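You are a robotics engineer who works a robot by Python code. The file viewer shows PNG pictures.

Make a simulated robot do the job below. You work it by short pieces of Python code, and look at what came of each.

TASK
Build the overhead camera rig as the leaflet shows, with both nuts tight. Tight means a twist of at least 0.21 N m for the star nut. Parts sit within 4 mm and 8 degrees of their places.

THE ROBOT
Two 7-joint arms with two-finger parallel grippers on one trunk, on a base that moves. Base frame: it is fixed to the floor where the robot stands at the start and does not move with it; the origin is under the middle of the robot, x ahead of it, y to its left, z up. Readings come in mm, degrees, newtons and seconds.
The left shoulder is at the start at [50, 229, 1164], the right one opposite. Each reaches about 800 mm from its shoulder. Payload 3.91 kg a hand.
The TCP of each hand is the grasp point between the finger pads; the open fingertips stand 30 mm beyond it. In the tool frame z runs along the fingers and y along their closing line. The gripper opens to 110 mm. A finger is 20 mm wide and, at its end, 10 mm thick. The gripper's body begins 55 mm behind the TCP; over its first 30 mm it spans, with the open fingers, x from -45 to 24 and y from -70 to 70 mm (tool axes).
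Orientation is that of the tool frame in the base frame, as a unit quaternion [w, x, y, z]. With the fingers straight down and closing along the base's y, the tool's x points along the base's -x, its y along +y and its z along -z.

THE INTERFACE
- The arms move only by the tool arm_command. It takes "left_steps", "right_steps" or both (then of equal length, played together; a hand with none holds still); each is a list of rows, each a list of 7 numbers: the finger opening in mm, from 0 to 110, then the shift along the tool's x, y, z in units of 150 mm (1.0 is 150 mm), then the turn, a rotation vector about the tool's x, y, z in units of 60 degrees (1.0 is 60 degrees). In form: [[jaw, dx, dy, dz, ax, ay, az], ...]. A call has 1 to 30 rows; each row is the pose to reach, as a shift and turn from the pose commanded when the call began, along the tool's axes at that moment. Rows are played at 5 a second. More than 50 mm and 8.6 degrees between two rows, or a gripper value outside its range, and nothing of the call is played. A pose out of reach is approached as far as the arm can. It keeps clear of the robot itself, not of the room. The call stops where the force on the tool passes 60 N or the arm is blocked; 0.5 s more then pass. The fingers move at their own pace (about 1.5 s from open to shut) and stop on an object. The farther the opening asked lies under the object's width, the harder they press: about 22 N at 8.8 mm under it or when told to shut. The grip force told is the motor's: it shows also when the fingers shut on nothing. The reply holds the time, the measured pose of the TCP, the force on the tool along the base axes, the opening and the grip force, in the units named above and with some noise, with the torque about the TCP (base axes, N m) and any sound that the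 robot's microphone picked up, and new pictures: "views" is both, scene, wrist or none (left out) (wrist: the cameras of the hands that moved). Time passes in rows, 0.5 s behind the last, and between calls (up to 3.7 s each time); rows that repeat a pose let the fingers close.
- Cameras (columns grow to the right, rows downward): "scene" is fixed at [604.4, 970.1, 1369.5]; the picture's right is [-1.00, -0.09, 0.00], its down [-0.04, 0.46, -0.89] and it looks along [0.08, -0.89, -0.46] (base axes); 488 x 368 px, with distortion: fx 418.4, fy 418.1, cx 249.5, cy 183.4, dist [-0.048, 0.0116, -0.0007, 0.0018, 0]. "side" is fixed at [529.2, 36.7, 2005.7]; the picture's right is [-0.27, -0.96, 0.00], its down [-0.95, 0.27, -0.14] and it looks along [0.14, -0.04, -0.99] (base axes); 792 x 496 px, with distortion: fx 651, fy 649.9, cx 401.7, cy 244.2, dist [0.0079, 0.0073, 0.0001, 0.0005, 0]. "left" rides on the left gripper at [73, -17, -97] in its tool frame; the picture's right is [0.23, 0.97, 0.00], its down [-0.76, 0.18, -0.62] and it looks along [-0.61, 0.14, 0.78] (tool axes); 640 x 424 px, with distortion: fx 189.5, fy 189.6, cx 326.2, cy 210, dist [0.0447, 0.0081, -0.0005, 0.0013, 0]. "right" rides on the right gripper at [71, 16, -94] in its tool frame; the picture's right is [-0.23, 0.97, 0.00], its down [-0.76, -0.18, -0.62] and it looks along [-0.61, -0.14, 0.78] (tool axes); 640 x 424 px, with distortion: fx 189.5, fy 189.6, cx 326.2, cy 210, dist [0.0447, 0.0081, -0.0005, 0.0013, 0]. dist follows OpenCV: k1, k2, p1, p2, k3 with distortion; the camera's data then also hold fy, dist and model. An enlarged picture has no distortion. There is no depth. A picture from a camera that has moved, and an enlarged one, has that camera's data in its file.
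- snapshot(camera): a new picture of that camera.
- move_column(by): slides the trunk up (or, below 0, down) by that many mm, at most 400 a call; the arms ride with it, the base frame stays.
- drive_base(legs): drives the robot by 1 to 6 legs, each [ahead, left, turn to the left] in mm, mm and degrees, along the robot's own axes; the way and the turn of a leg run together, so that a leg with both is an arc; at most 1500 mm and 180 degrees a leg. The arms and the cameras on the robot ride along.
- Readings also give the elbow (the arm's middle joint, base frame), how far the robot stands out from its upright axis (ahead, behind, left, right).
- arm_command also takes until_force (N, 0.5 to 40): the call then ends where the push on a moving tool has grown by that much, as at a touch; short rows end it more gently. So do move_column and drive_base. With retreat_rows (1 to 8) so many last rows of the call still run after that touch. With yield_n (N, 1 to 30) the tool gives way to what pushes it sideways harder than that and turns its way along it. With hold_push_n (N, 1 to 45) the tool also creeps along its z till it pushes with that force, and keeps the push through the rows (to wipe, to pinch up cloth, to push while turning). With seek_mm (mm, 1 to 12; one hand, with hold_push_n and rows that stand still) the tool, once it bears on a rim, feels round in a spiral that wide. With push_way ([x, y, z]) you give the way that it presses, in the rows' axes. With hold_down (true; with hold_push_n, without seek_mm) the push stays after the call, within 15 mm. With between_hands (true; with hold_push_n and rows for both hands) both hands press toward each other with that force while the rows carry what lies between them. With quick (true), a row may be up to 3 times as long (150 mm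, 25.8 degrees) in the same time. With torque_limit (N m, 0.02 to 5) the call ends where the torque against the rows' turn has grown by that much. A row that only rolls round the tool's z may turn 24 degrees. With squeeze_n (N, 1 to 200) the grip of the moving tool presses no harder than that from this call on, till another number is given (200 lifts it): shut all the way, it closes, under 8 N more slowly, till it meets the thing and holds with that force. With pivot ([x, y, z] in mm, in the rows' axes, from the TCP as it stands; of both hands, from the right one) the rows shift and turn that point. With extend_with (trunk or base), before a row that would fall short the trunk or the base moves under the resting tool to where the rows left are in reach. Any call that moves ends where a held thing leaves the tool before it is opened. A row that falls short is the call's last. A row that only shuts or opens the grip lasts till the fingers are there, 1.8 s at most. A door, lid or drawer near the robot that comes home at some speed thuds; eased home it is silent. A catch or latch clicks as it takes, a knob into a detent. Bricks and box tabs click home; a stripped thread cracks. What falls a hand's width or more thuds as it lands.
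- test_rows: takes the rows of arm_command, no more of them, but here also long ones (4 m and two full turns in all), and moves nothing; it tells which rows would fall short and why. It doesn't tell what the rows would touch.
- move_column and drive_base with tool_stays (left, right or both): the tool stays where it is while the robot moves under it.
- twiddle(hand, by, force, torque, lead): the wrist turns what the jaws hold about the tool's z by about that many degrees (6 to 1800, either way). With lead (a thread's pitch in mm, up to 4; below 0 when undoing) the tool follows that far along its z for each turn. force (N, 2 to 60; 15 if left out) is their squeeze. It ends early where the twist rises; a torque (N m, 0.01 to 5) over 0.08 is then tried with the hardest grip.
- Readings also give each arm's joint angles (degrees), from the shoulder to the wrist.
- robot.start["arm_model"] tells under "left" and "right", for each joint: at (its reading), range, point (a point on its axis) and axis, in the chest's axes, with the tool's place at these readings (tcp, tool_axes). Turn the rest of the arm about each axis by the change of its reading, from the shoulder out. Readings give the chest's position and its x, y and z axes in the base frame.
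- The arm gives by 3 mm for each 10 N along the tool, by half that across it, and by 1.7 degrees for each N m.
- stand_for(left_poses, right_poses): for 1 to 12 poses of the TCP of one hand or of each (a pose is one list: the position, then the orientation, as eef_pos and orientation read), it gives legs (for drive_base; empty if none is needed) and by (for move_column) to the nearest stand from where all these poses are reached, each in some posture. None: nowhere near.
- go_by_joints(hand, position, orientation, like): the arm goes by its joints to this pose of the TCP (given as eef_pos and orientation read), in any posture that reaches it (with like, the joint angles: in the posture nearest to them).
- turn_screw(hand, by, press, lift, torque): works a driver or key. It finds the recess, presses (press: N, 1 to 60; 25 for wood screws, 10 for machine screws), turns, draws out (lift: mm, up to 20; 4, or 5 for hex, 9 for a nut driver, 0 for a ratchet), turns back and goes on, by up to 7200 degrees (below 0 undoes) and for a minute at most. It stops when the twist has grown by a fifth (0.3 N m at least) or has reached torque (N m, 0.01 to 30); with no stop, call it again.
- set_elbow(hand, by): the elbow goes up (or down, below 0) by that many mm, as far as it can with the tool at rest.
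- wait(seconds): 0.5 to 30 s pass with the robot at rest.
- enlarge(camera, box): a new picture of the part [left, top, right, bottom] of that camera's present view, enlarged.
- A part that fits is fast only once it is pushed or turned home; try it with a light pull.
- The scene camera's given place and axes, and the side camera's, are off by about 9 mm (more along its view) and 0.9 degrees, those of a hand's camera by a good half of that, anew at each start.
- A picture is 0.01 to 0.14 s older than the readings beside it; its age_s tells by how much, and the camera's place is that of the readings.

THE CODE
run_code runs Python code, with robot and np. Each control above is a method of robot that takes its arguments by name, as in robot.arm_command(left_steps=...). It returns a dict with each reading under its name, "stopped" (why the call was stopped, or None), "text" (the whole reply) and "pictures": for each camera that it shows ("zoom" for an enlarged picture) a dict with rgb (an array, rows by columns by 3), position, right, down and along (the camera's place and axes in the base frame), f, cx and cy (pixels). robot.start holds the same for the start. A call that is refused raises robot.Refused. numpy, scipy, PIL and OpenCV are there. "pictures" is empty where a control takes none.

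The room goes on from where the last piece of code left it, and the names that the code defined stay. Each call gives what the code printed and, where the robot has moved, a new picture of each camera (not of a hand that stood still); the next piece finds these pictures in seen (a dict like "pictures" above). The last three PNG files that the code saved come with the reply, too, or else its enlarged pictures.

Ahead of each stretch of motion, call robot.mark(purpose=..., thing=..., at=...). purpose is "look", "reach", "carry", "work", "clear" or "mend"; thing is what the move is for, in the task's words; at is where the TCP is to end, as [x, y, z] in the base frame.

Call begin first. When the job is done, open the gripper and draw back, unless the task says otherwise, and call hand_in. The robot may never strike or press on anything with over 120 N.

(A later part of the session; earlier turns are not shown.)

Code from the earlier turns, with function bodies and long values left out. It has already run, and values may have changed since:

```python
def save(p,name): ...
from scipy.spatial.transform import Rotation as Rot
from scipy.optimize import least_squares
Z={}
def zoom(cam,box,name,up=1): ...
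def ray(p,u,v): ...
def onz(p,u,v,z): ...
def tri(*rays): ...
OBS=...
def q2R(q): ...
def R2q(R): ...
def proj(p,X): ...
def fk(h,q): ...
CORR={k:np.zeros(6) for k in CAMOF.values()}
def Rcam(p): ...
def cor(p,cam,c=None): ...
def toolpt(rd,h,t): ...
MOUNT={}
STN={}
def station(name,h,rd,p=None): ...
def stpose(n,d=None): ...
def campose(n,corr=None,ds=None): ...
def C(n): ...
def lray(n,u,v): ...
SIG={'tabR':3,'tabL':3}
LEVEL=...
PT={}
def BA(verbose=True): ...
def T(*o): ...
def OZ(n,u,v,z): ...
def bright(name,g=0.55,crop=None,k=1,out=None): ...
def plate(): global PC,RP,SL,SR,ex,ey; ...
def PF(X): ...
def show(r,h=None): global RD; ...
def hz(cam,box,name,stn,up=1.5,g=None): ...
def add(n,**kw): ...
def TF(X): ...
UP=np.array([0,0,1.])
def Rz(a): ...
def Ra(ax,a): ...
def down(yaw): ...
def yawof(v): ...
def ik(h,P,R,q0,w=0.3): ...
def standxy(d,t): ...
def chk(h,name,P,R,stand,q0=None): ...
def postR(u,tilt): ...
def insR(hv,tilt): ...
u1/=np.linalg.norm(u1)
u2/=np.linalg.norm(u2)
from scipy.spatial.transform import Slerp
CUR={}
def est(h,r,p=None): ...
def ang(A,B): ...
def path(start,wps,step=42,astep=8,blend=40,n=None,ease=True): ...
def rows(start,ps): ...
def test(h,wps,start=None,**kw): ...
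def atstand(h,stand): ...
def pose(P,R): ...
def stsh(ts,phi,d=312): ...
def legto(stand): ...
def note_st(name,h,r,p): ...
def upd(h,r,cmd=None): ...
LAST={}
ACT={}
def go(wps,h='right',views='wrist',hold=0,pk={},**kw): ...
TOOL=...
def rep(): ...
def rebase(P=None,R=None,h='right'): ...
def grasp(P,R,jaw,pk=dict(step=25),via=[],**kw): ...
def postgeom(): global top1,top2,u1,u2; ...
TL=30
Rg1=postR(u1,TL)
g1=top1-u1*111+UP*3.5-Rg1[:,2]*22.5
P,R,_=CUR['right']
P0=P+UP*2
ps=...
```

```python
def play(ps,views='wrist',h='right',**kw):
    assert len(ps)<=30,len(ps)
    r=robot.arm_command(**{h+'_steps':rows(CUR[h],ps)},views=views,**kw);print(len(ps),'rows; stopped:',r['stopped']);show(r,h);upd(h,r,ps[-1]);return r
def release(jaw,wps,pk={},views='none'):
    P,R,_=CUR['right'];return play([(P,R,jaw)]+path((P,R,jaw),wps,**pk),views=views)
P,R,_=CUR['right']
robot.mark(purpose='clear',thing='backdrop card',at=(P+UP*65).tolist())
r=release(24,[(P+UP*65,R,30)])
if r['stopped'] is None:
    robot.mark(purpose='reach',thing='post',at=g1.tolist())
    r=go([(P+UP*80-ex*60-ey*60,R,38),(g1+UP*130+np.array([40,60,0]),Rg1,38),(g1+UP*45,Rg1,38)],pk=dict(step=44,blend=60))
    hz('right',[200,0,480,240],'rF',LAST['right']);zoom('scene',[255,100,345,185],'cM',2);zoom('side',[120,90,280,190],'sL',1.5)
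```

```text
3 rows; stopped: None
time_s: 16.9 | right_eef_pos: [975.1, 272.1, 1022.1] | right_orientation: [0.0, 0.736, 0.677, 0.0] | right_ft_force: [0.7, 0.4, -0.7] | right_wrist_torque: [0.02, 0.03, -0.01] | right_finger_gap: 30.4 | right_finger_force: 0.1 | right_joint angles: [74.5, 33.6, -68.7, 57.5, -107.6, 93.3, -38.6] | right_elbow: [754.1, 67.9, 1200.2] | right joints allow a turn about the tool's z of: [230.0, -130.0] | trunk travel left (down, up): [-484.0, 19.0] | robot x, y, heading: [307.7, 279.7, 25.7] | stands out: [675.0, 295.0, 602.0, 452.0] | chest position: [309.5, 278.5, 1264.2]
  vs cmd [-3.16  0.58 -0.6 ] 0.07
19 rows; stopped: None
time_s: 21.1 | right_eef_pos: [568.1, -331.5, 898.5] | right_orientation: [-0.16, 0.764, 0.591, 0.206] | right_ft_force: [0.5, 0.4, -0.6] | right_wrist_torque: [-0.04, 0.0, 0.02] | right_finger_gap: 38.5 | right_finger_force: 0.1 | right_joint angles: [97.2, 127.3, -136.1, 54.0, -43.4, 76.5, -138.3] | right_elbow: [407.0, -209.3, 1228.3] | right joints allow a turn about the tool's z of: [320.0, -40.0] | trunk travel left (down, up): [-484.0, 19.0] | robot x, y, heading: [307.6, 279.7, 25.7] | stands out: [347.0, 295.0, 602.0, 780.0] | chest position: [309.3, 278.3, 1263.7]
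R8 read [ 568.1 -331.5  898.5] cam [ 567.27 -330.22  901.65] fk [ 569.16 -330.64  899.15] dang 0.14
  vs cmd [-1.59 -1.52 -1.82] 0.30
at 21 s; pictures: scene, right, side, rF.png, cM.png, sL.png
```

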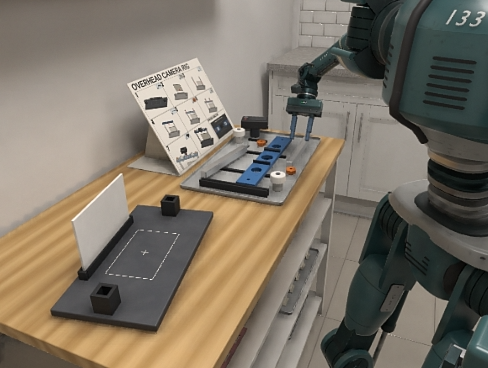

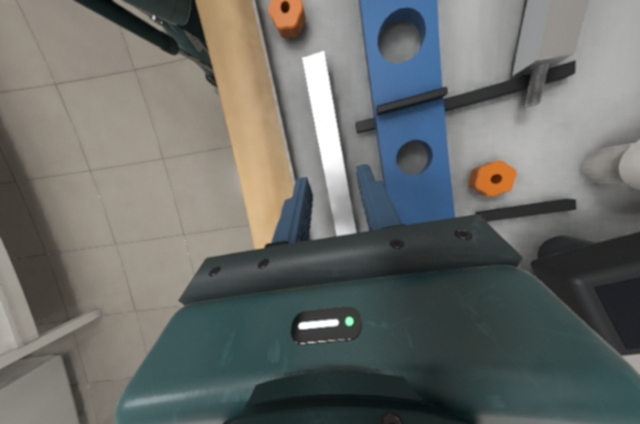

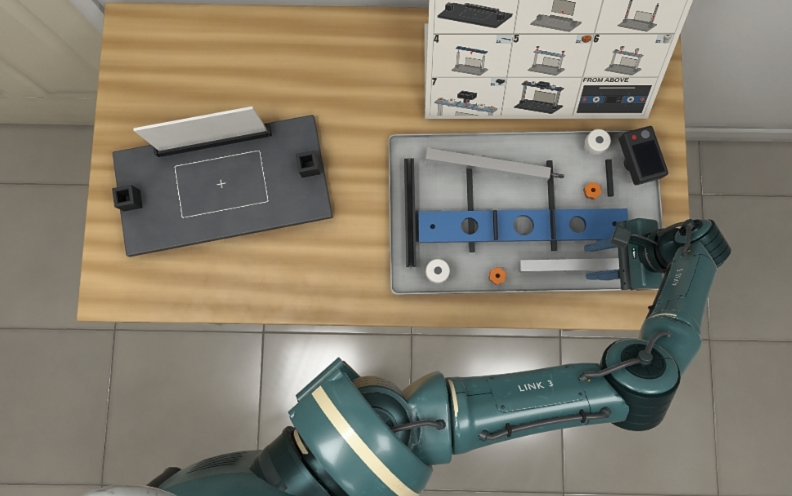

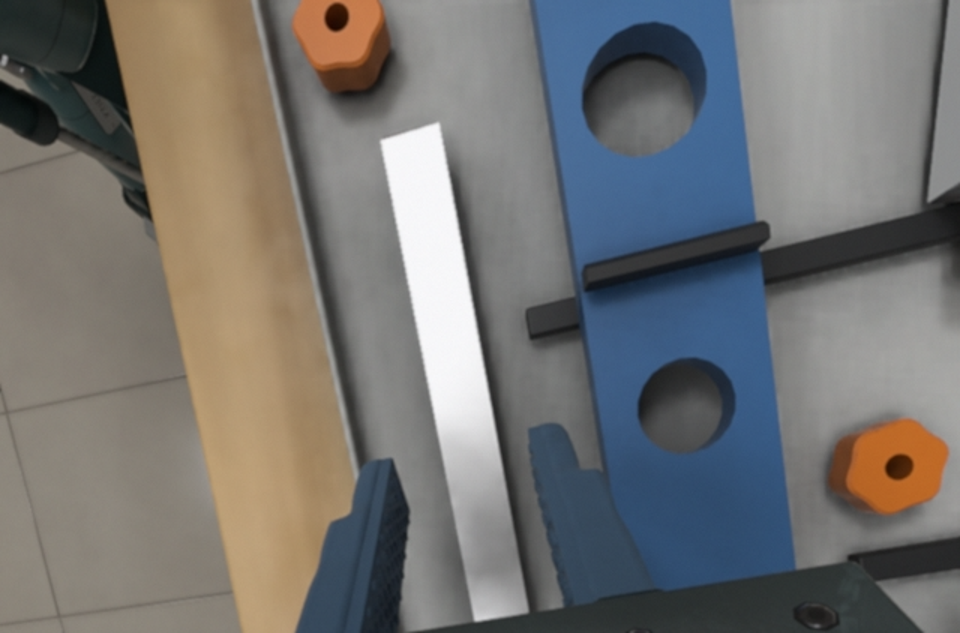

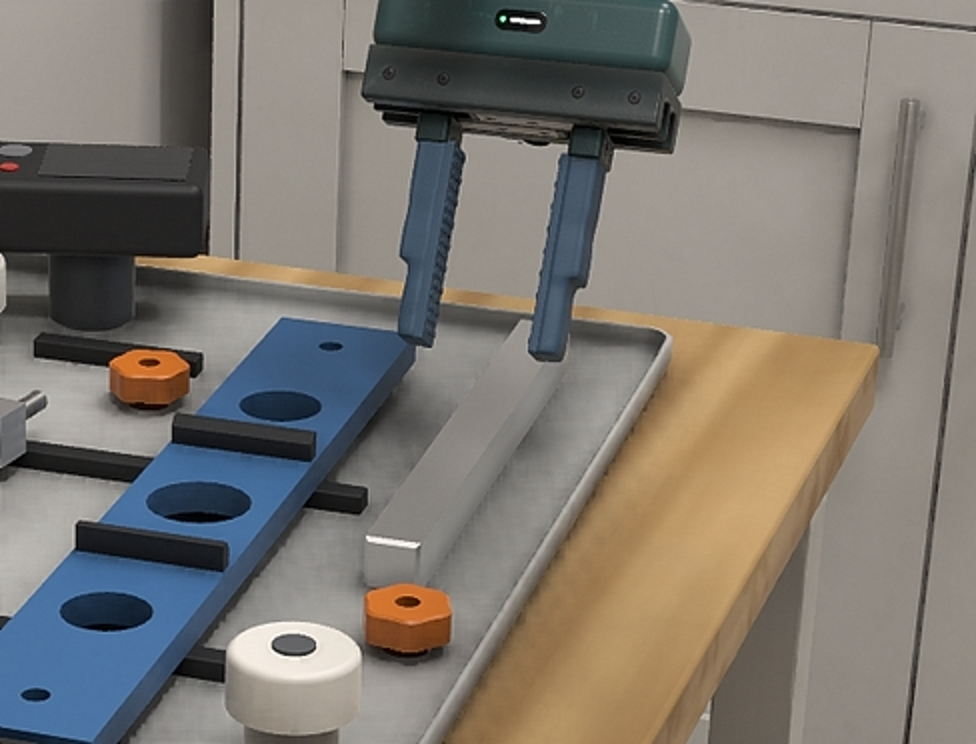

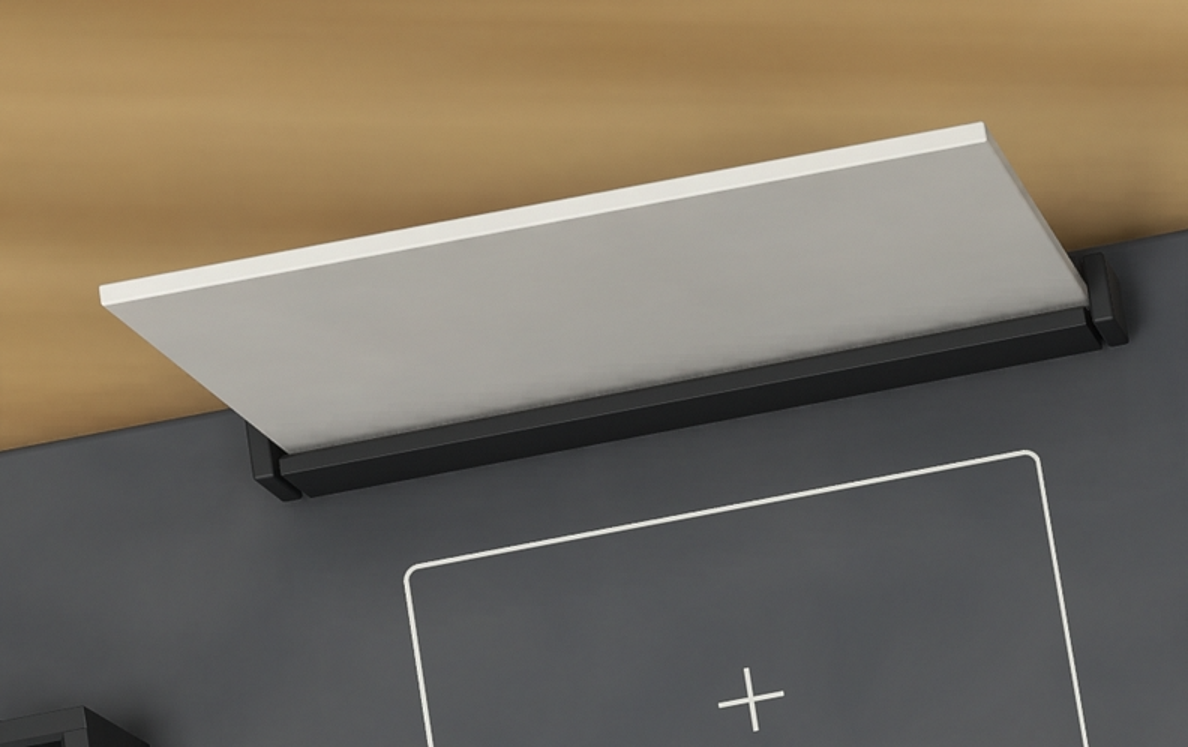

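```python
print('card',PF(OZ('sL',102.5,306,PC[2]+129.3)),PF(OZ('sL',986.5,140,PC[2]+129.3)),PF(OZ('sL',751,699.5,PC[2])))
add('rF',nut1=(337,16.5),nut2=(899,467),brC=(644.5,89.5),brR2=(686.5,405.5),p1_nl=(381,140),p1_fl=(439,122.5))
add('cM',brL=(35.5,694.5),brL2=(106,611),brC=(199,502))
SCR=np.array([24,44,24,-63.])
SOBS=[('rA','R0',[(44,487),(191.5,466),(604.5,405),(802.5,375.5)]),('lB','L0',[None,(100.5,453.5),(722.5,541),(936,570.5)]),
      ('cM','R8',[(634,97.5),(578,91.5),(443.5,78.5),(388,73)]),('cK','R6',[(503.5,161),(456.5,158),(344.5,149.5),(299,146.5)]),('rF','R8',[None,None,None,(816.5,616)])]
def screw(i,p=None):
    p=SCR if p is None else p;return np.array([p[0],[-p[1],-p[2],p[2],p[1]][i],p[3]])
def BA(verbose=True):
    global SCR
    used={Z[o[0]].get('st') for k in OBS for o in OBS[k]}|{t[3] for t in TOOL}|{s[1] for s in SOBS}
    cams=list(CORR);sts=[s for s in STN if s in used];pts=[k for k in OBS if len(OBS[k])>1]
    for k in pts: PT[k]=tri(*[ray(C(n),u,v) for n,u,v in OBS[k]])[0]
    x0=np.concatenate([CORR[c] for c in cams]+[STN[s]['d'] for s in sts]+[PT[k] for k in pts]+[SCR])
    ob=[(n,lray(n,u,v),i,SIG.get(k,1)) for i,k in enumerate(pts) for n,u,v in OBS[k]]
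    tb=[(n,lray(n,u,v),s,np.array(t,float),sg) for n,u,v,s,t,sg in TOOL]+[(n,lray(n,*uv),s,i,0.3) for n,s,L in SOBS for i,uv in enumerate(L) if uv]
    names=sorted({o[0] for o in ob}|{o[0] for o in tb});ni={n:i for i,n in enumerate(names)}
    oi=np.array([ni[o[0]] for o in ob]);od=np.array([o[1] for o in ob]);op=np.array([o[2] for o in ob]);osg=np.array([o[3] for o in ob])
    oang=np.array([0.0010 if o[0][0] in 'lr' else 0.0002 for o in ob])
    def un(x):
        a=6*len(cams);b=a+6*len(sts)
        return dict(zip(cams,x[:a].reshape(-1,6))),dict(zip(sts,x[a:b].reshape(-1,6))),x[b:-4].reshape(-1,3)
    def f(x,parts=False):
        corr,ds,X=un(x);cp=[campose(n,corr,ds) for n in names]
        Ps=np.array([c[0] for c in cp]);Rs=np.array([c[1] for c in cp])
        v=np.einsum('nji,nj->ni',Rs[oi],X[op]-Ps[oi]);e=np.cross(v,od)
        sg=np.hypot(0.2,oang*np.linalg.norm(v,axis=1))*osg
        r=[(e/sg[:,None]).ravel()];sp={s:stpose(s,ds[s]) for s in sts}
        V=np.array([Rs[ni[n]].T@(sp[s][0]+sp[s][1]@(screw(t,x[-4:]) if isinstance(t,int) else t)-Ps[ni[n]]) for n,d,s,t,g in tb])
        et=np.cross(V,np.array([t[1] for t in tb]));r.append((et/np.array([t[4] for t in tb])[:,None]).ravel())
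        if parts: return e,et
        for c in cams:
            k=0.6 if c in MOUNT else 1
            r.append(corr[c]/(k*np.array([.01,.01,.01,6,6,15])))
        for s in sts: r.append(ds[s]/np.array([.002,.002,.002,.8,.8,.8]))
        for L in LEVEL:
            z=np.array([X[pts.index(k),2] for k in L if k in pts]);r.append((z-z.mean())/0.3)
        return np.concatenate(r)
    sol=least_squares(f,x0,x_scale='jac',loss='soft_l1',f_scale=2,max_nfev=6)
    corr,ds,X=un(sol.x);CORR.update(corr);SCR=sol.x[-4:]
    for s in sts: STN[s]['d']=ds[s]
    PT.update(dict(zip(pts,X)));e,et=f(sol.x,True)
    for c in cams: print(c,np.degrees(CORR[c][:3]),CORR[c][3:])
    if verbose:
        for i,k in enumerate(pts):
            if verbose is True or any(k.startswith(v) for v in verbose): print(k,X[i],np.linalg.norm(e[op==i],axis=1).round(1))
        print('tool',np.linalg.norm(et,axis=1).round(1),SCR)
import time;t0=time.time();BA(['cross','nut','p1','brC']);print(time.time()-t0);plate();rep();postgeom()
Rg1=postR(u1,TL);g1=top1-u1*111+UP*3.5-Rg1[:,2]*22.5;print(g1,stpose('R8')[0],ang(stpose('R8')[1],Rg1))
```

```text
card [ 78.16  98.31 129.3 ] [  78.35 -101.14  129.3 ] [0.08 0.07 0.  ]
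side [ 0.44 -0.01  0.19] [ 0.19  3.46 -0.47]
scene [ 0.3  -0.22  0.13] [-2.11  4.59  6.73]
left [ 0.22  0.36 -0.37] [3.39 1.35 0.5 ]
right [ 0.68 -0.37  0.01] [ -4.3    4.79 -15.12]
cross [897.47 278.06 837.98] [0.1 0.1 0.1 0.1 0.5 0.3 0.1 0.2]
nut1 [ 596.   -160.99  840.79] [0.1 0.1 0.1 0.2 0.2 0.3 0.3 0.3 0.1]
nut2 [ 698.97 -375.69  840.73] [0.2 0.2 0.1 0.5 0.1 0.3 0.2 0.1]
brC [ 670.87 -232.64  843.68] [0.  0.2 0.3 0.5 0.5 0.7 0.3 0.2]
p1_nr [ 533.81 -423.57  843.72] [0.  0.1]
p1_fr [ 553.2  -428.72  843.62] [0.1 0.1]
p1_nl [ 591.99 -203.25  843.77] [0.1 0.1 0.2 0.2 0.2]
p1_fl [ 611.2  -208.46  843.67] [0.1 0.1 0.2 0.2 0.1]
tool [0.6 0.2 0.5 0.7 0.8 0.9 0.7 0.8 0.5 0.7 0.6 0.4 0.2 0.3 0.4 1.3 1.3 1.  0.1 0.1 0.2 0.1 0.1 0.1 0.2 0.  0.2 0.1 0.4 0.4 0.3 0.1 0.4 0.1] [ 23.15  45.83  25.03 -63.36]
0.7780992984771729
span 329.9306236418208
[911.03 442.5  877.42] [883.73 113.7  877.45] [897.38 278.1  837.98] -4.745743639376157
R2 read-ba [ 1.16 -0.65 -1.25] fk-ba [1.14 0.56 0.18] cam-ba(tool) [-0.63  1.31 -1.15] rot cam [-0.12 -0.05 -0.02] rot read [-0.01  0.01 -0.  ]
R4 read-ba [ 0.69 -0.21 -1.63] fk-ba [-0.39 -1.15 -1.46] cam-ba(tool) [-1.25  0.81 -1.29] rot cam [-0.07  0.06  0.1 ] rot read [0.09 0.03 0.  ]
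R5 read-ba [-0.13 -1.18 -0.82] fk-ba [-1.05 -0.74 -1.38] cam-ba(tool) [ 0.17  1.17 -0.82] rot cam [-0.14  0.12 -0.01] rot read [ 0.14 -0.12  0.01]
R6 read-ba [-0.09 -0.57 -0.59] fk-ba [-0.59 -1.27 -0.32] cam-ba(tool) [ 0.39  0.08 -0.74] rot cam [-0.15 -0.03  0.04] rot read [ 0.03 -0.07  0.01]
R7 read-ba [-0.24  0.21  0.05] fk-ba [-0.8   0.45 -1.03] cam-ba(tool) [-0.19  0.26  0.05] rot cam [-0.12  0.08  0.  ] rot read [ 0.12 -0.08 -0.  ]
R8 read-ba [-0.22 -1.4  -1.89] fk-ba [ 0.84 -0.54 -1.24] cam-ba(tool) [ 0.31 -0.99 -1.27] rot cam [ 0.   -0.    0.02] rot read [ 0.07 -0.04 -0.1 ]
len 227.81705340424622
len 228.27857724753798
[ 543.51 -426.14  833.67] [-0.25 -0.97  0.  ] [ 749.6  -306.68  841.06] [-0.42 -0.91  0.  ]
[ 568.94 -329.69  856.65] [ 568.32 -330.1   900.39] 0.29037159884416136
at 21 s; pictures: none, as the robot has not moved
```

```python
rebase(*stpose('R8'))
robot.mark(purpose='reach',thing='post',at=g1.tolist())
r=grasp(g1,Rg1,38,pk=dict(step=22))
Pa,Ra_=ACT['right'];footT=Rg1.T@(top1-u1*230.3-g1);print('foot in tool',footT)
RiL=insR(ex,TL);iL=SL+UP*12-RiL@footT;print(iL)
wps=[(g1+UP*110,Rg1,0),(np.array([700,-270,1060.]),Slerp([0,1],Rot.from_matrix([Rg1,RiL]))(0.35).as_matrix(),0),(np.array([860,20,1070.]),insR(Rz(-0)@ex,TL+10),0),(iL+UP*55,RiL,0),(iL,RiL,0)]
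test('right',wps,blend=80)
for P,R,j in path(CUR['right'],wps,blend=80): print(TF(P).round(),TF(P+R@footT).round(),TF(P+R@(footT+Rg1.T@u1*258)).round())
```

```text
3 rows; stopped: None
time_s: 22.6 | right_eef_pos: [568.1, -330.3, 858.2] | right_orientation: [-0.157, 0.764, 0.592, 0.203] | right_ft_force: [0.5, 0.8, 0.4] | right_wrist_torque: [0.03, -0.02, -0.04] | right_finger_gap: 19.8 | right_finger_force: 22.1 | right_joint angles: [111.8, 128.5, -140.6, 46.0, -53.2, 78.2, -139.2] | right_elbow: [414.6, -201.9, 1179.2] | right joints allow a turn about the tool's z of: [310.0, -30.0] | trunk travel left (down, up): [-484.0, 19.0] | robot x, y, heading: [307.7, 279.8, 25.7] | stands out: [348.0, 295.0, 602.0, 780.0] | chest position: [309.5, 278.5, 1263.7]
R9 read [ 568.1 -330.3  858.2] cam [ 569.02 -331.15  859.39] fk [ 569.21 -331.28  857.14] dang 0.28
  vs cmd [-0.38 -1.03  2.14] 0.28
foot in tool [101.57  -0.    85.18]
[ 888.12  444.4  1019.97]
test right every row is in reach
[ 116. -151.  877.] [111. -20. 854.] [ 120. -278.  854.]
[ 116. -150.  918.] [111. -20. 895.] [ 121. -278.  895.]
[ 125. -142.  957.] [120. -12. 934.] [ 130. -270.  934.]
[ 137. -132.  979.] [126.  -3. 948.] [ 152. -259.  963.]
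[ 151. -119.  996.] [132.   6. 956.] [ 177. -246.  991.]
[ 169. -103. 1013.] [144.  17. 963.] [ 206. -228. 1019.]
[ 188.  -86. 1029.] [157.  28. 968.] [ 233. -206. 1046.]
[ 204.  -66. 1041.] [170.  41. 971.] [ 257. -180. 1071.]
[ 217.  -43. 1051.] [181.  56. 971.] [ 277. -150. 1092.]
[ 230.  -16. 1058.] [191.  74. 969.] [ 295. -114. 1111.]
[ 239.   15. 1062.] [199.  95. 964.] [ 309.  -73. 1126.]
[ 246.   48. 1063.] [206. 117. 958.] [ 319.  -29. 1138.]
[ 253.   80. 1064.] [215. 139. 952.] [ 327.   16. 1149.]
[ 260.  113. 1065.] [225. 161. 947.] [ 333.   61. 1159.]
[ 267.  146. 1066.] [237. 183. 942.] [ 337.  107. 1168.]
[ 274.  179. 1067.] [251. 205. 939.] [ 339.  153. 1176.]
[ 280.  211. 1068.] [264. 228. 938.] [ 339.  199. 1183.]
[ 284.  244. 1069.] [277. 251. 937.] [ 334.  244. 1188.]
[ 284.  279. 1070.] [285. 279. 937.] [ 327.  288. 1192.]
[ 280.  320. 1071.] [283. 320. 938.] [ 321.  328. 1193.]
[ 272.  360. 1071.] [277. 361. 939.] [ 311.  368. 1194.]
[ 262.  400. 1072.] [270. 401. 939.] [ 300.  408. 1195.]
[ 253.  439. 1072.] [263. 441. 940.] [ 288.  447. 1196.]
[ 244.  479. 1073.] [255. 482. 940.] [ 277.  486. 1198.]
[ 235.  519. 1073.] [248. 522. 941.] [ 266.  526. 1199.]
[ 225.  559. 1073.] [241. 562. 942.] [ 254.  565. 1200.]
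[ 216.  599. 1074.] [234. 603. 943.] [ 243.  605. 1201.]
[ 207.  639. 1073.] [227. 643. 942.] [ 232.  644. 1200.]
[ 198.  676. 1061.] [221. 681. 930.] [ 221.  681. 1188.]
[ 197.  683. 1034.] [219. 688. 904.] [ 219.  688. 1162.]
[ 197.  683. 1020.] [219. 688. 889.] [ 219.  688. 1147.]
at 23 s; pictures: scene, right, side
```

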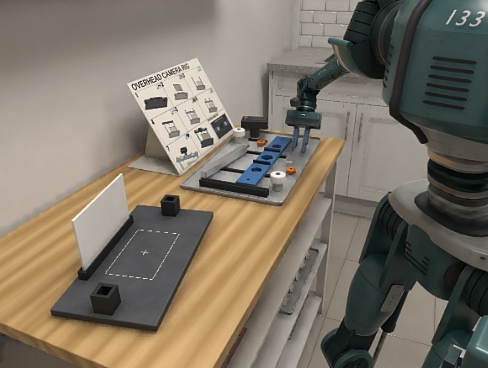

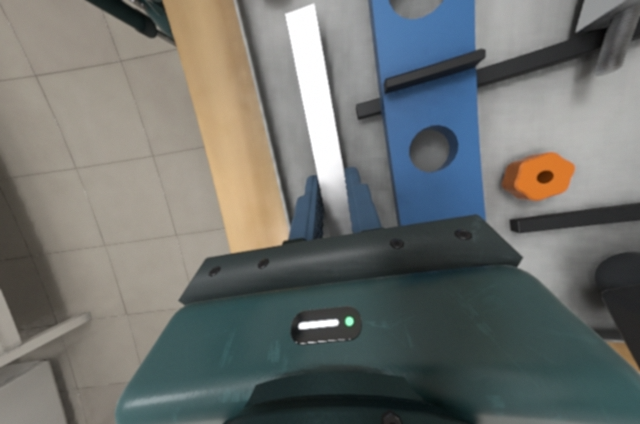

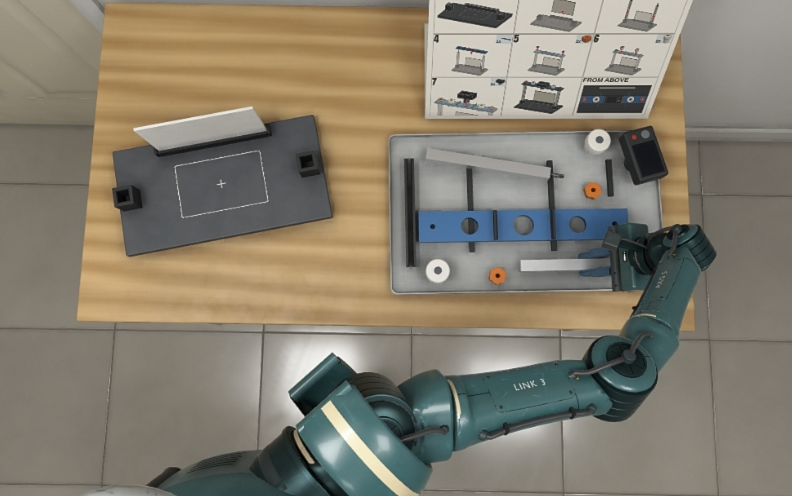

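```python
hz('right',[230,0,430,130],'rG',LAST['right'])
robot.mark(purpose='carry',thing='post',at=(iL-UP*52).tolist())
r=go(wps,pk=dict(blend=80,step=44,astep=8.2))
hz('right',[230,0,430,130],'rH',LAST['right'],g=0.7);zoom('scene',[55,160,155,320],'cN',2);bright('cN',0.7);zoom('side',[15,125,165,220],'sM',1.5);bright('sM',0.7)
```

```text
30 rows; stopped: None
time_s: 29.1 | right_eef_pos: [889.7, 445.4, 1016.8] | right_orientation: [0.5, 0.035, 0.865, -0.021] | right_ft_force: [0.5, 0.0, -0.9] | right_wrist_torque: [-0.02, 0.01, 0.02] | right_finger_gap: 19.8 | right_finger_force: 22.0 | right_joint angles: [87.3, 11.4, -114.8, 84.2, -147.5, 88.5, -61.3] | right_elbow: [747.9, 185.1, 1243.1] | right joints allow a turn about the tool's z of: [240.0, -130.0] | trunk travel left (down, up): [-484.0, 19.0] | robot x, y, heading: [307.7, 279.7, 25.7] | stands out: [632.0, 295.0, 602.0, 341.0] | chest position: [309.6, 278.4, 1264.1]
R10 read [ 889.7  445.4 1016.8] cam [ 891.14  446.65 1017.51] fk [ 889.96  444.89 1017.25] dang 0.10
  vs cmd [ 2.3   1.63 -2.81] 0.12
at 29 s; pictures: scene, right, side, rH.png, cN.png, sM.png
```

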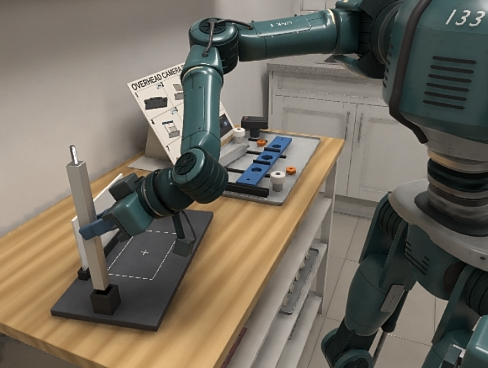

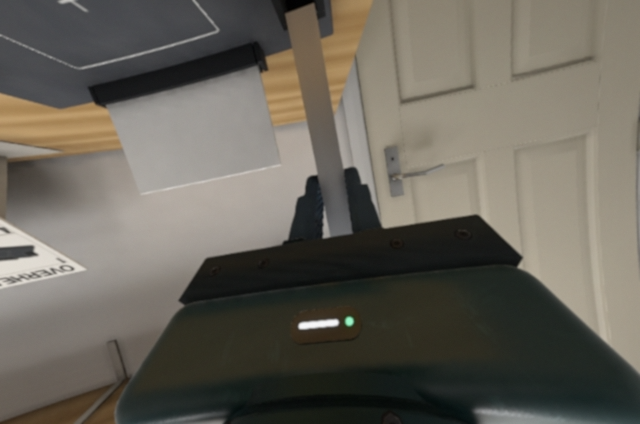

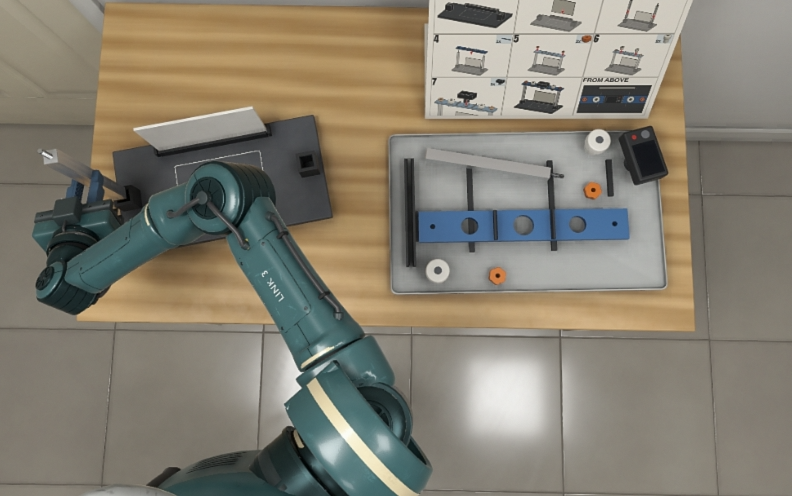

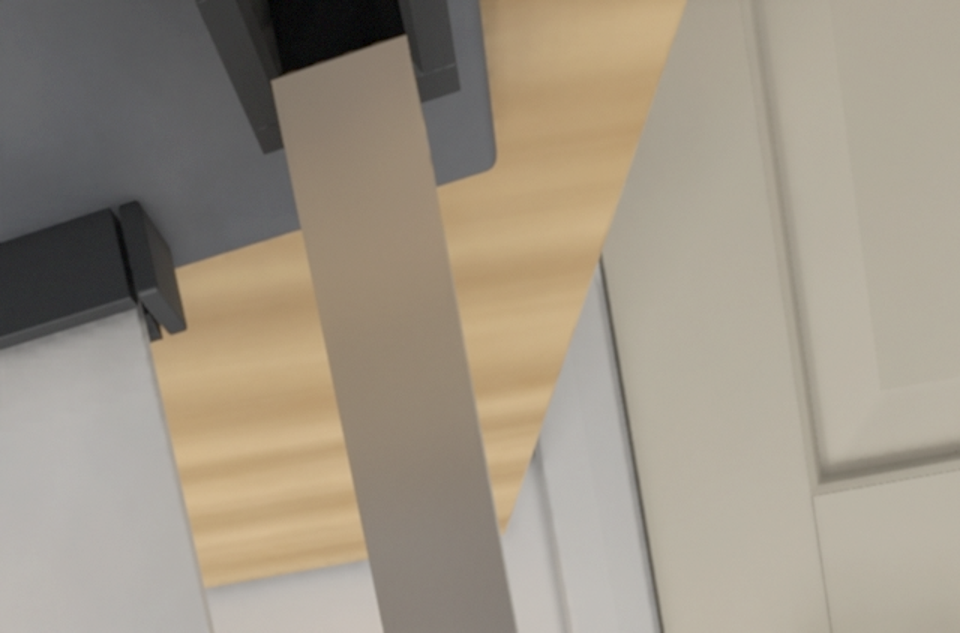

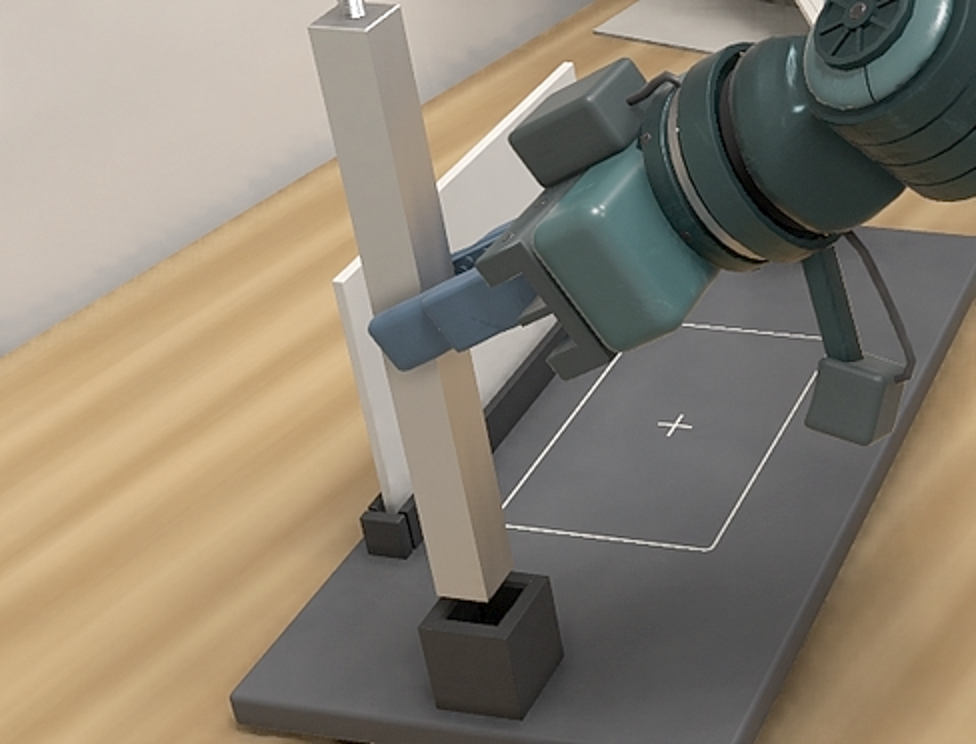

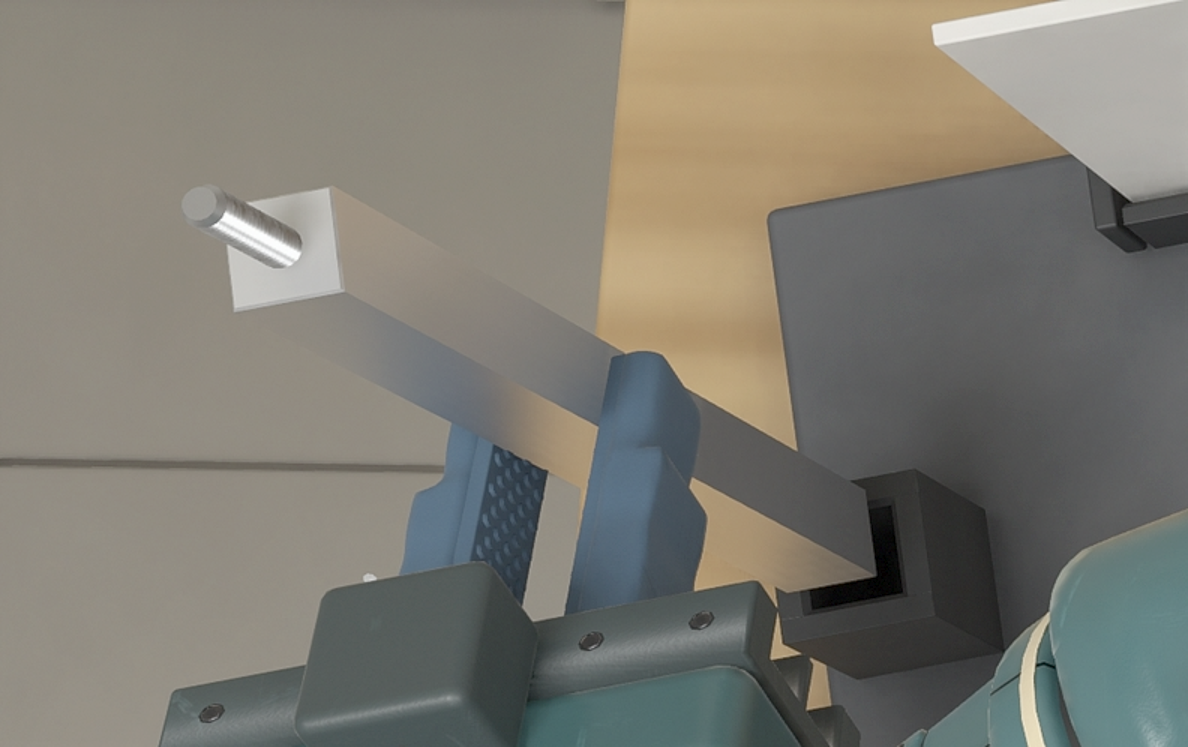

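```python
def PS(X,S_): return RP.T@(X-S_)
for nm,o in dict(top_nl=[('cN',366,29),('sM',234.5,311.5)],top_nr=[('cN',400,5),('sM',344,291)],foot_nl=[('cN',488,600),('sM',785,592),('rH',406,35)],foot_nr=[('cN',512,568),('sM',875.5,575),('rH',272,80)]).items():
    X,e=T(*o);print(nm,PS(X,SL),e,PS(T(*o[:2])[0],SL))
print('sock',PS(OZ('sM',932.5,616,SL[2]),SL),PS(OZ('sM',915,468.5,SL[2]),SL),PS(OZ('rH',460,90,SL[2]),SL),PS(OZ('rH',264,154,SL[2]),SL))
```

```text
top_nl [ -7.97  10.36 239.04] [0.3, 0.3] [ -7.97  10.36 239.04]
top_nr [ -7.97  -9.23 238.67] [0.2, 0.2] [ -7.97  -9.23 238.67]
foot_nl [-8.79 11.24 11.98] [0.2, 0.5, 0.7] [-8.75 10.82 11.6 ]
foot_nr [-7.99 -8.43 10.64] [0.4, 0.8, 0.9] [-8.05 -8.75  9.85]
sock [-17.13 -16.46   0.  ] [ 17.49 -17.04   0.  ] [20.1  18.35  0.  ] [ 20.09 -16.21   0.  ]
at 29 s; pictures: none, as the robot has not moved
```

```python
P,R,_=CUR['right'];P=P-ex*1.7-ey*0.8
robot.mark(purpose='carry',thing='post',at=(P-UP*49).tolist())
ps=[(P-UP*z,R,0) for z in [3,7,11,16,21,26,31,36,41,45,49,52,55]]
r=play(ps,until_force=12)
```

```text
13 rows; stopped: stopped in row 13 (right hand): the force on the tool changed by as much as was asked; the commanded pose now lies on the row's line, as far along as the tool got
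time_s: 32.6 | right_eef_pos: [887.6, 443.5, 968.9] | right_orientation: [0.502, 0.036, 0.864, -0.022] | right_ft_force: [0.2, -0.5, 2.6] | right_wrist_torque: [0.02, -0.06, 0.01] | right_finger_gap: 19.8 | right_finger_force: 21.5 | right_joint angles: [82.0, 9.2, -117.6, 79.0, -150.9, 85.7, -58.1] | right_elbow: [742.3, 199.8, 1211.5] | right joints allow a turn about the tool's z of: [240.0, -130.0] | trunk travel left (down, up): [-484.0, 19.0] | robot x, y, heading: [307.7, 279.7, 25.7] | stands out: [630.0, 295.0, 602.0, 331.0] | chest position: [309.1, 278.3, 1264.0] | stopped in row 13 (right hand): the force on the tool changed by as much as was asked; the commanded pose now lies on the row's line, as far along as the tool got
R11 read [887.6 443.5 968.9] cam [887.65 445.74 970.29] fk [888.81 443.46 968.07] dang 0.26
at 33 s; pictures: scene, right, side
```

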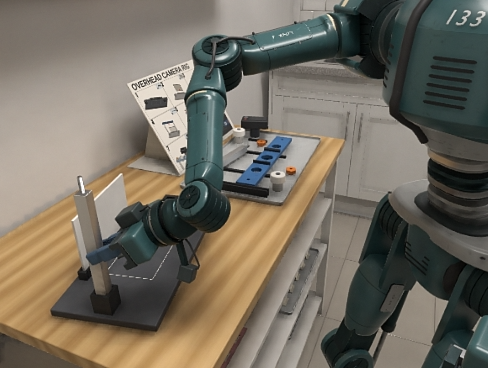

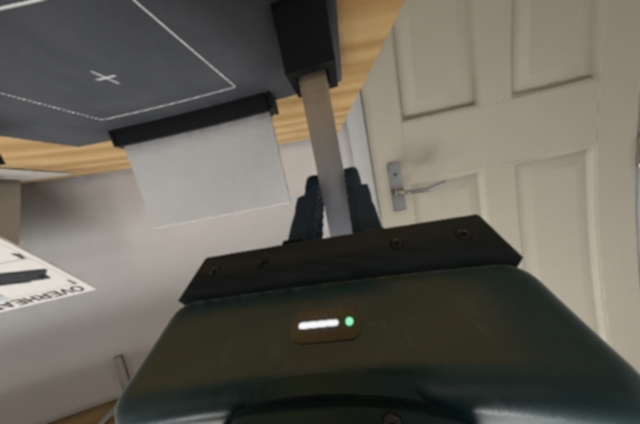

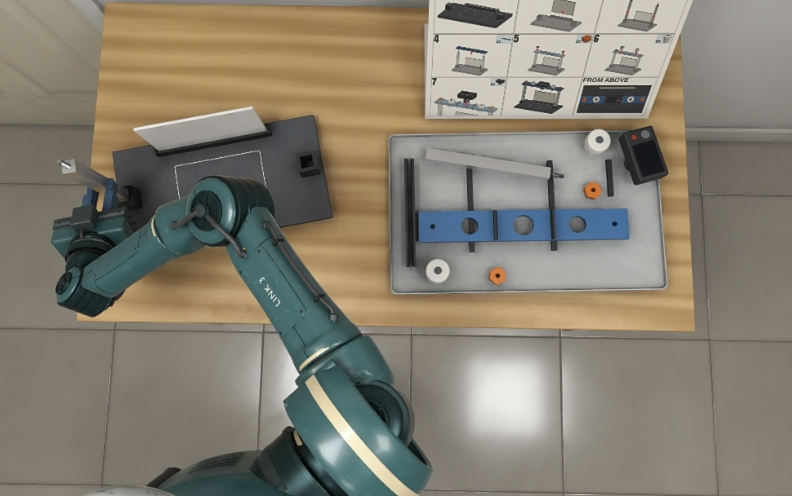

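```python
def zat(cam,X,name,w=None,up=None,g=0.7):
    base={'side':'s0','scene':'c0'}[cam];u,v=proj(C(base),X)[0]
    W,H={'side':(792,496),'scene':(488,368)}[cam];w=w or W/6;hh=w*H/W
    l=np.clip(u-w/2,0,W-w);t=np.clip(v-hh/2,0,H-hh)
    zoom(cam,[l,t,l+w,t+hh],name,up or {'side':1.5,'scene':2}[cam])
    if g: bright(name,g)
zat('side',SL+UP*150,'sN');zat('scene',SL+UP*190,'cO')
```

```text
at 33 s; pictures: sN.png, cO.png
```

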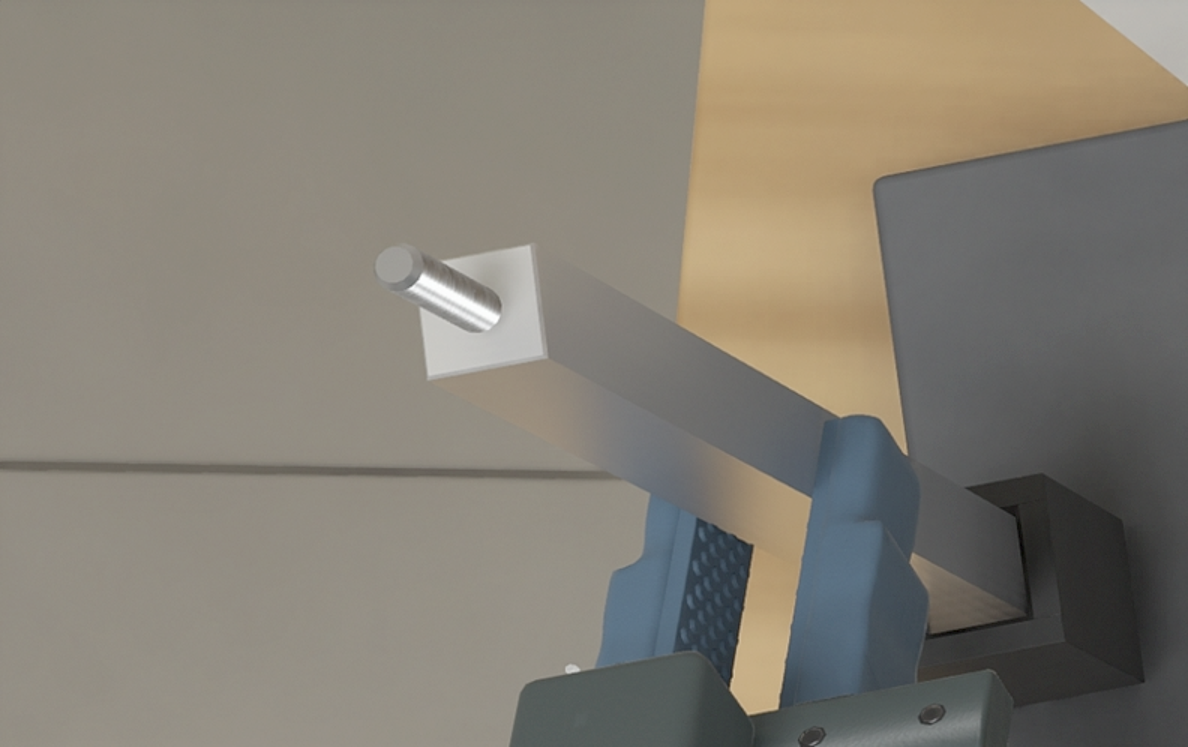

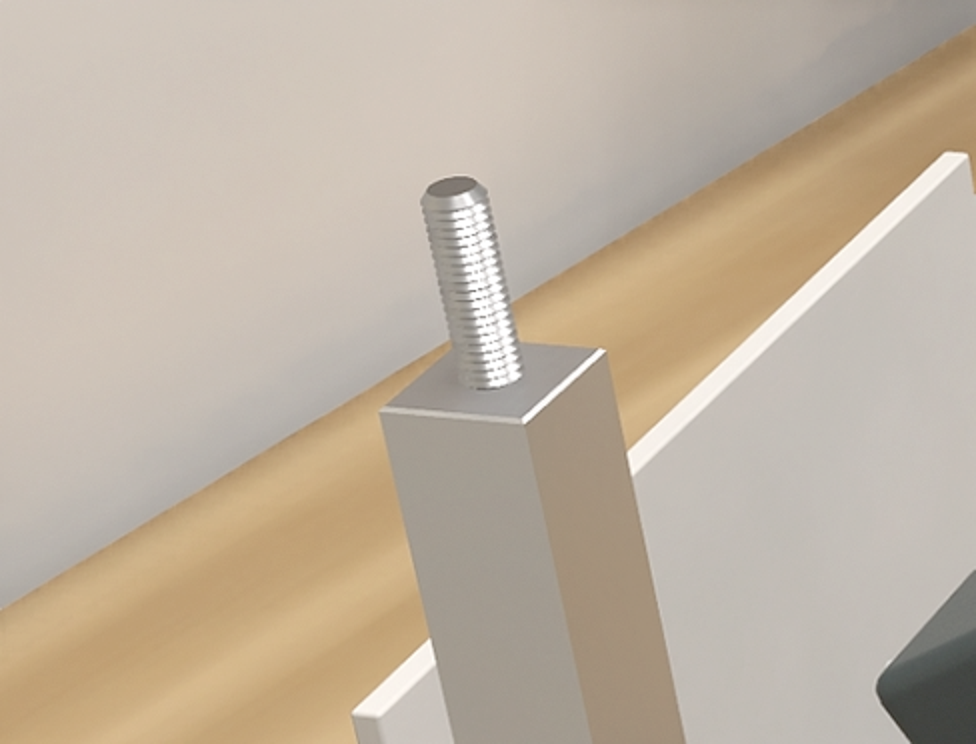

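```python
for o in [[('cO',525,424),('sN',428,380)],[('cO',606,352),('sN',548,357.5)],[('cO',451,186.5),('sN',394,265)]]:
    X,e=T(*o);print(PS(X,SL)+[0,0,SL[2]-PC[2]],e)
Rg2=postR(u2,TL);g2=top2-u2*111+UP*1.0-Rg2[:,2]*21;print(g2)
P,R,_=CUR['right'];Pb=P-R[:,2]*55
mid=lambda A,B,t:Slerp([0,1],Rot.from_matrix([A,B]))(t).as_matrix()
w2=[(np.array([850,60,1050.]),insR(ex,TL+12),38),(g2+UP*140+np.array([0,10,0]),mid(Rg2,R,0.15),38),(g2+UP*45,Rg2,38)]
test('right',[(Pb,R,38)]+w2+[(g2,Rg2,38)],blend=60)
foot2=Rg2.T@(top2-u2*230.3-g2)
for hv,nm in [(ey,'ey'),(ex,'ex')]:
    RiR=insR(hv,TL);iR=SR+UP*12-RiR@foot2;print(nm,iR,ang(Rg2,RiR))
    test('right',[(Pb,R,38)]+w2+[(g2+UP*110,Rg2,0),(np.array([830,-130,1050.]),insR(ex,TL+15),0),(iR+UP*40,RiR,0),(iR-UP*55,RiR,0)],blend=60)
```

```text
[ -9.14   9.94 229.16] [0.1, 0.1]
[ -9.12  -9.89 229.04] [0.1, 0.1]
[  0.93   0.1  256.7 ] [0.2, 0.2]
[ 792.29 -215.7   860.24]
test right every row is in reach
ey [ 882.15   94.58 1019.25] 165.61992441559326
test right every row is in reach
ex [ 864.61  115.29 1019.25] 132.3927647720651
test right right hand would fall short: row 28, 29, 30 (row 28: joint 3, 5 at its end (1 is at the shoulder); short by 71.0 mm and 5.0 degrees; another posture of the arm reaches the last pose; with extend_with the robot looks for a place from which the rows are in reach)
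at 33 s; pictures: scene, side
```

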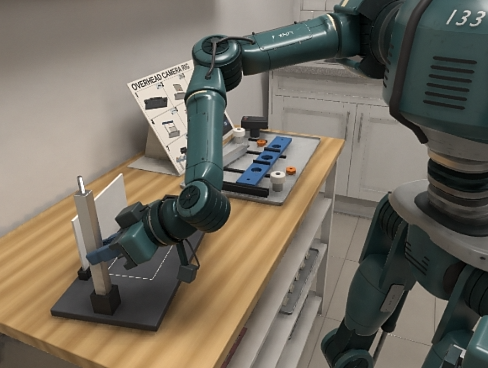

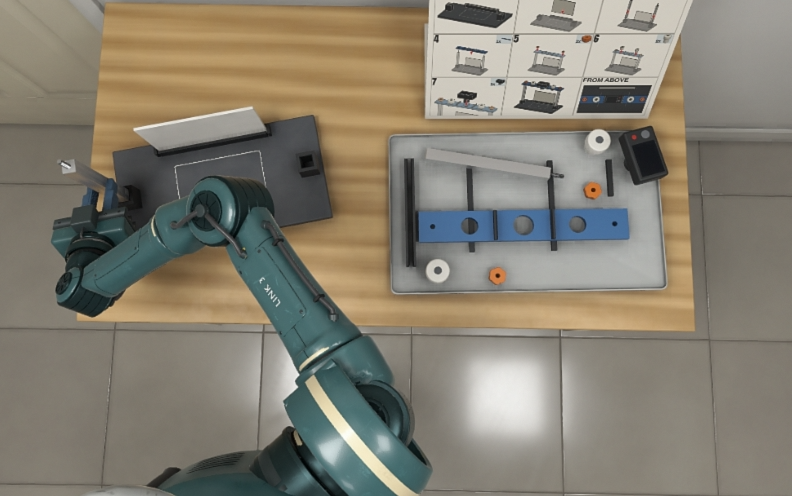

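```python
robot.mark(purpose='clear',thing='post',at=Pb.tolist())
r=release(38,[(Pb,R,38)])
if r['stopped'] is None:
    robot.mark(purpose='reach',thing='second post',at=g2.tolist())
    r=go(w2,pk=dict(step=44,blend=70))
    hz('right',[130,0,450,240],'rI',LAST['right']);zat('side',SL+UP*150,'sN2');zat('scene',g2+UP*30,'cP',w=100)
```

```text
3 rows; stopped: None
time_s: 34.1 | right_eef_pos: [838.3, 446.3, 995.1] | right_orientation: [0.502, 0.035, 0.864, -0.021] | right_ft_force: [-0.9, -0.1, 0.4] | right_wrist_torque: [0.01, 0.01, -0.04] | right_finger_gap: 38.6 | right_finger_force: 0.1 | right_joint angles: [85.8, 8.2, -117.5, 89.4, -147.3, 94.4, -54.1] | right_elbow: [740.8, 202.7, 1230.4] | right joints allow a turn about the tool's z of: [240.0, -130.0] | trunk travel left (down, up): [-484.0, 19.0] | robot x, y, heading: [307.6, 279.8, 25.7] | stands out: [592.0, 295.0, 602.0, 320.0] | chest position: [309.4, 278.6, 1264.3]
  vs cmd [-1.72 -2.28 -1.75] 0.09
27 rows; stopped: None
time_s: 39.9 | right_eef_pos: [791.4, -217.3, 905.3] | right_orientation: [-0.139, 0.815, 0.519, 0.218] | right_ft_force: [-0.1, -0.4, -0.7] | right_wrist_torque: [-0.01, 0.03, 0.01] | right_finger_gap: 38.6 | right_finger_force: 0.0 | right_joint angles: [126.6, 117.2, -138.7, 65.7, -66.8, 69.0, -93.8] | right_elbow: [487.6, -199.7, 1174.5] | right joints allow a turn about the tool's z of: [280.0, -80.0] | trunk travel left (down, up): [-484.0, 19.0] | robot x, y, heading: [307.7, 279.7, 25.7] | stands out: [348.0, 295.0, 602.0, 772.0] | chest position: [307.3, 278.7, 1266.1]
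R12 read [ 791.4 -217.3  905.3] cam [ 792.45 -217.24  907.87] fk [ 790.31 -217.25  906.08] dang 0.29
  vs cmd [-0.36 -1.57  1.34] 0.12
at 40 s; pictures: scene, right, side, rI.png, sN2.png, cP.png
```

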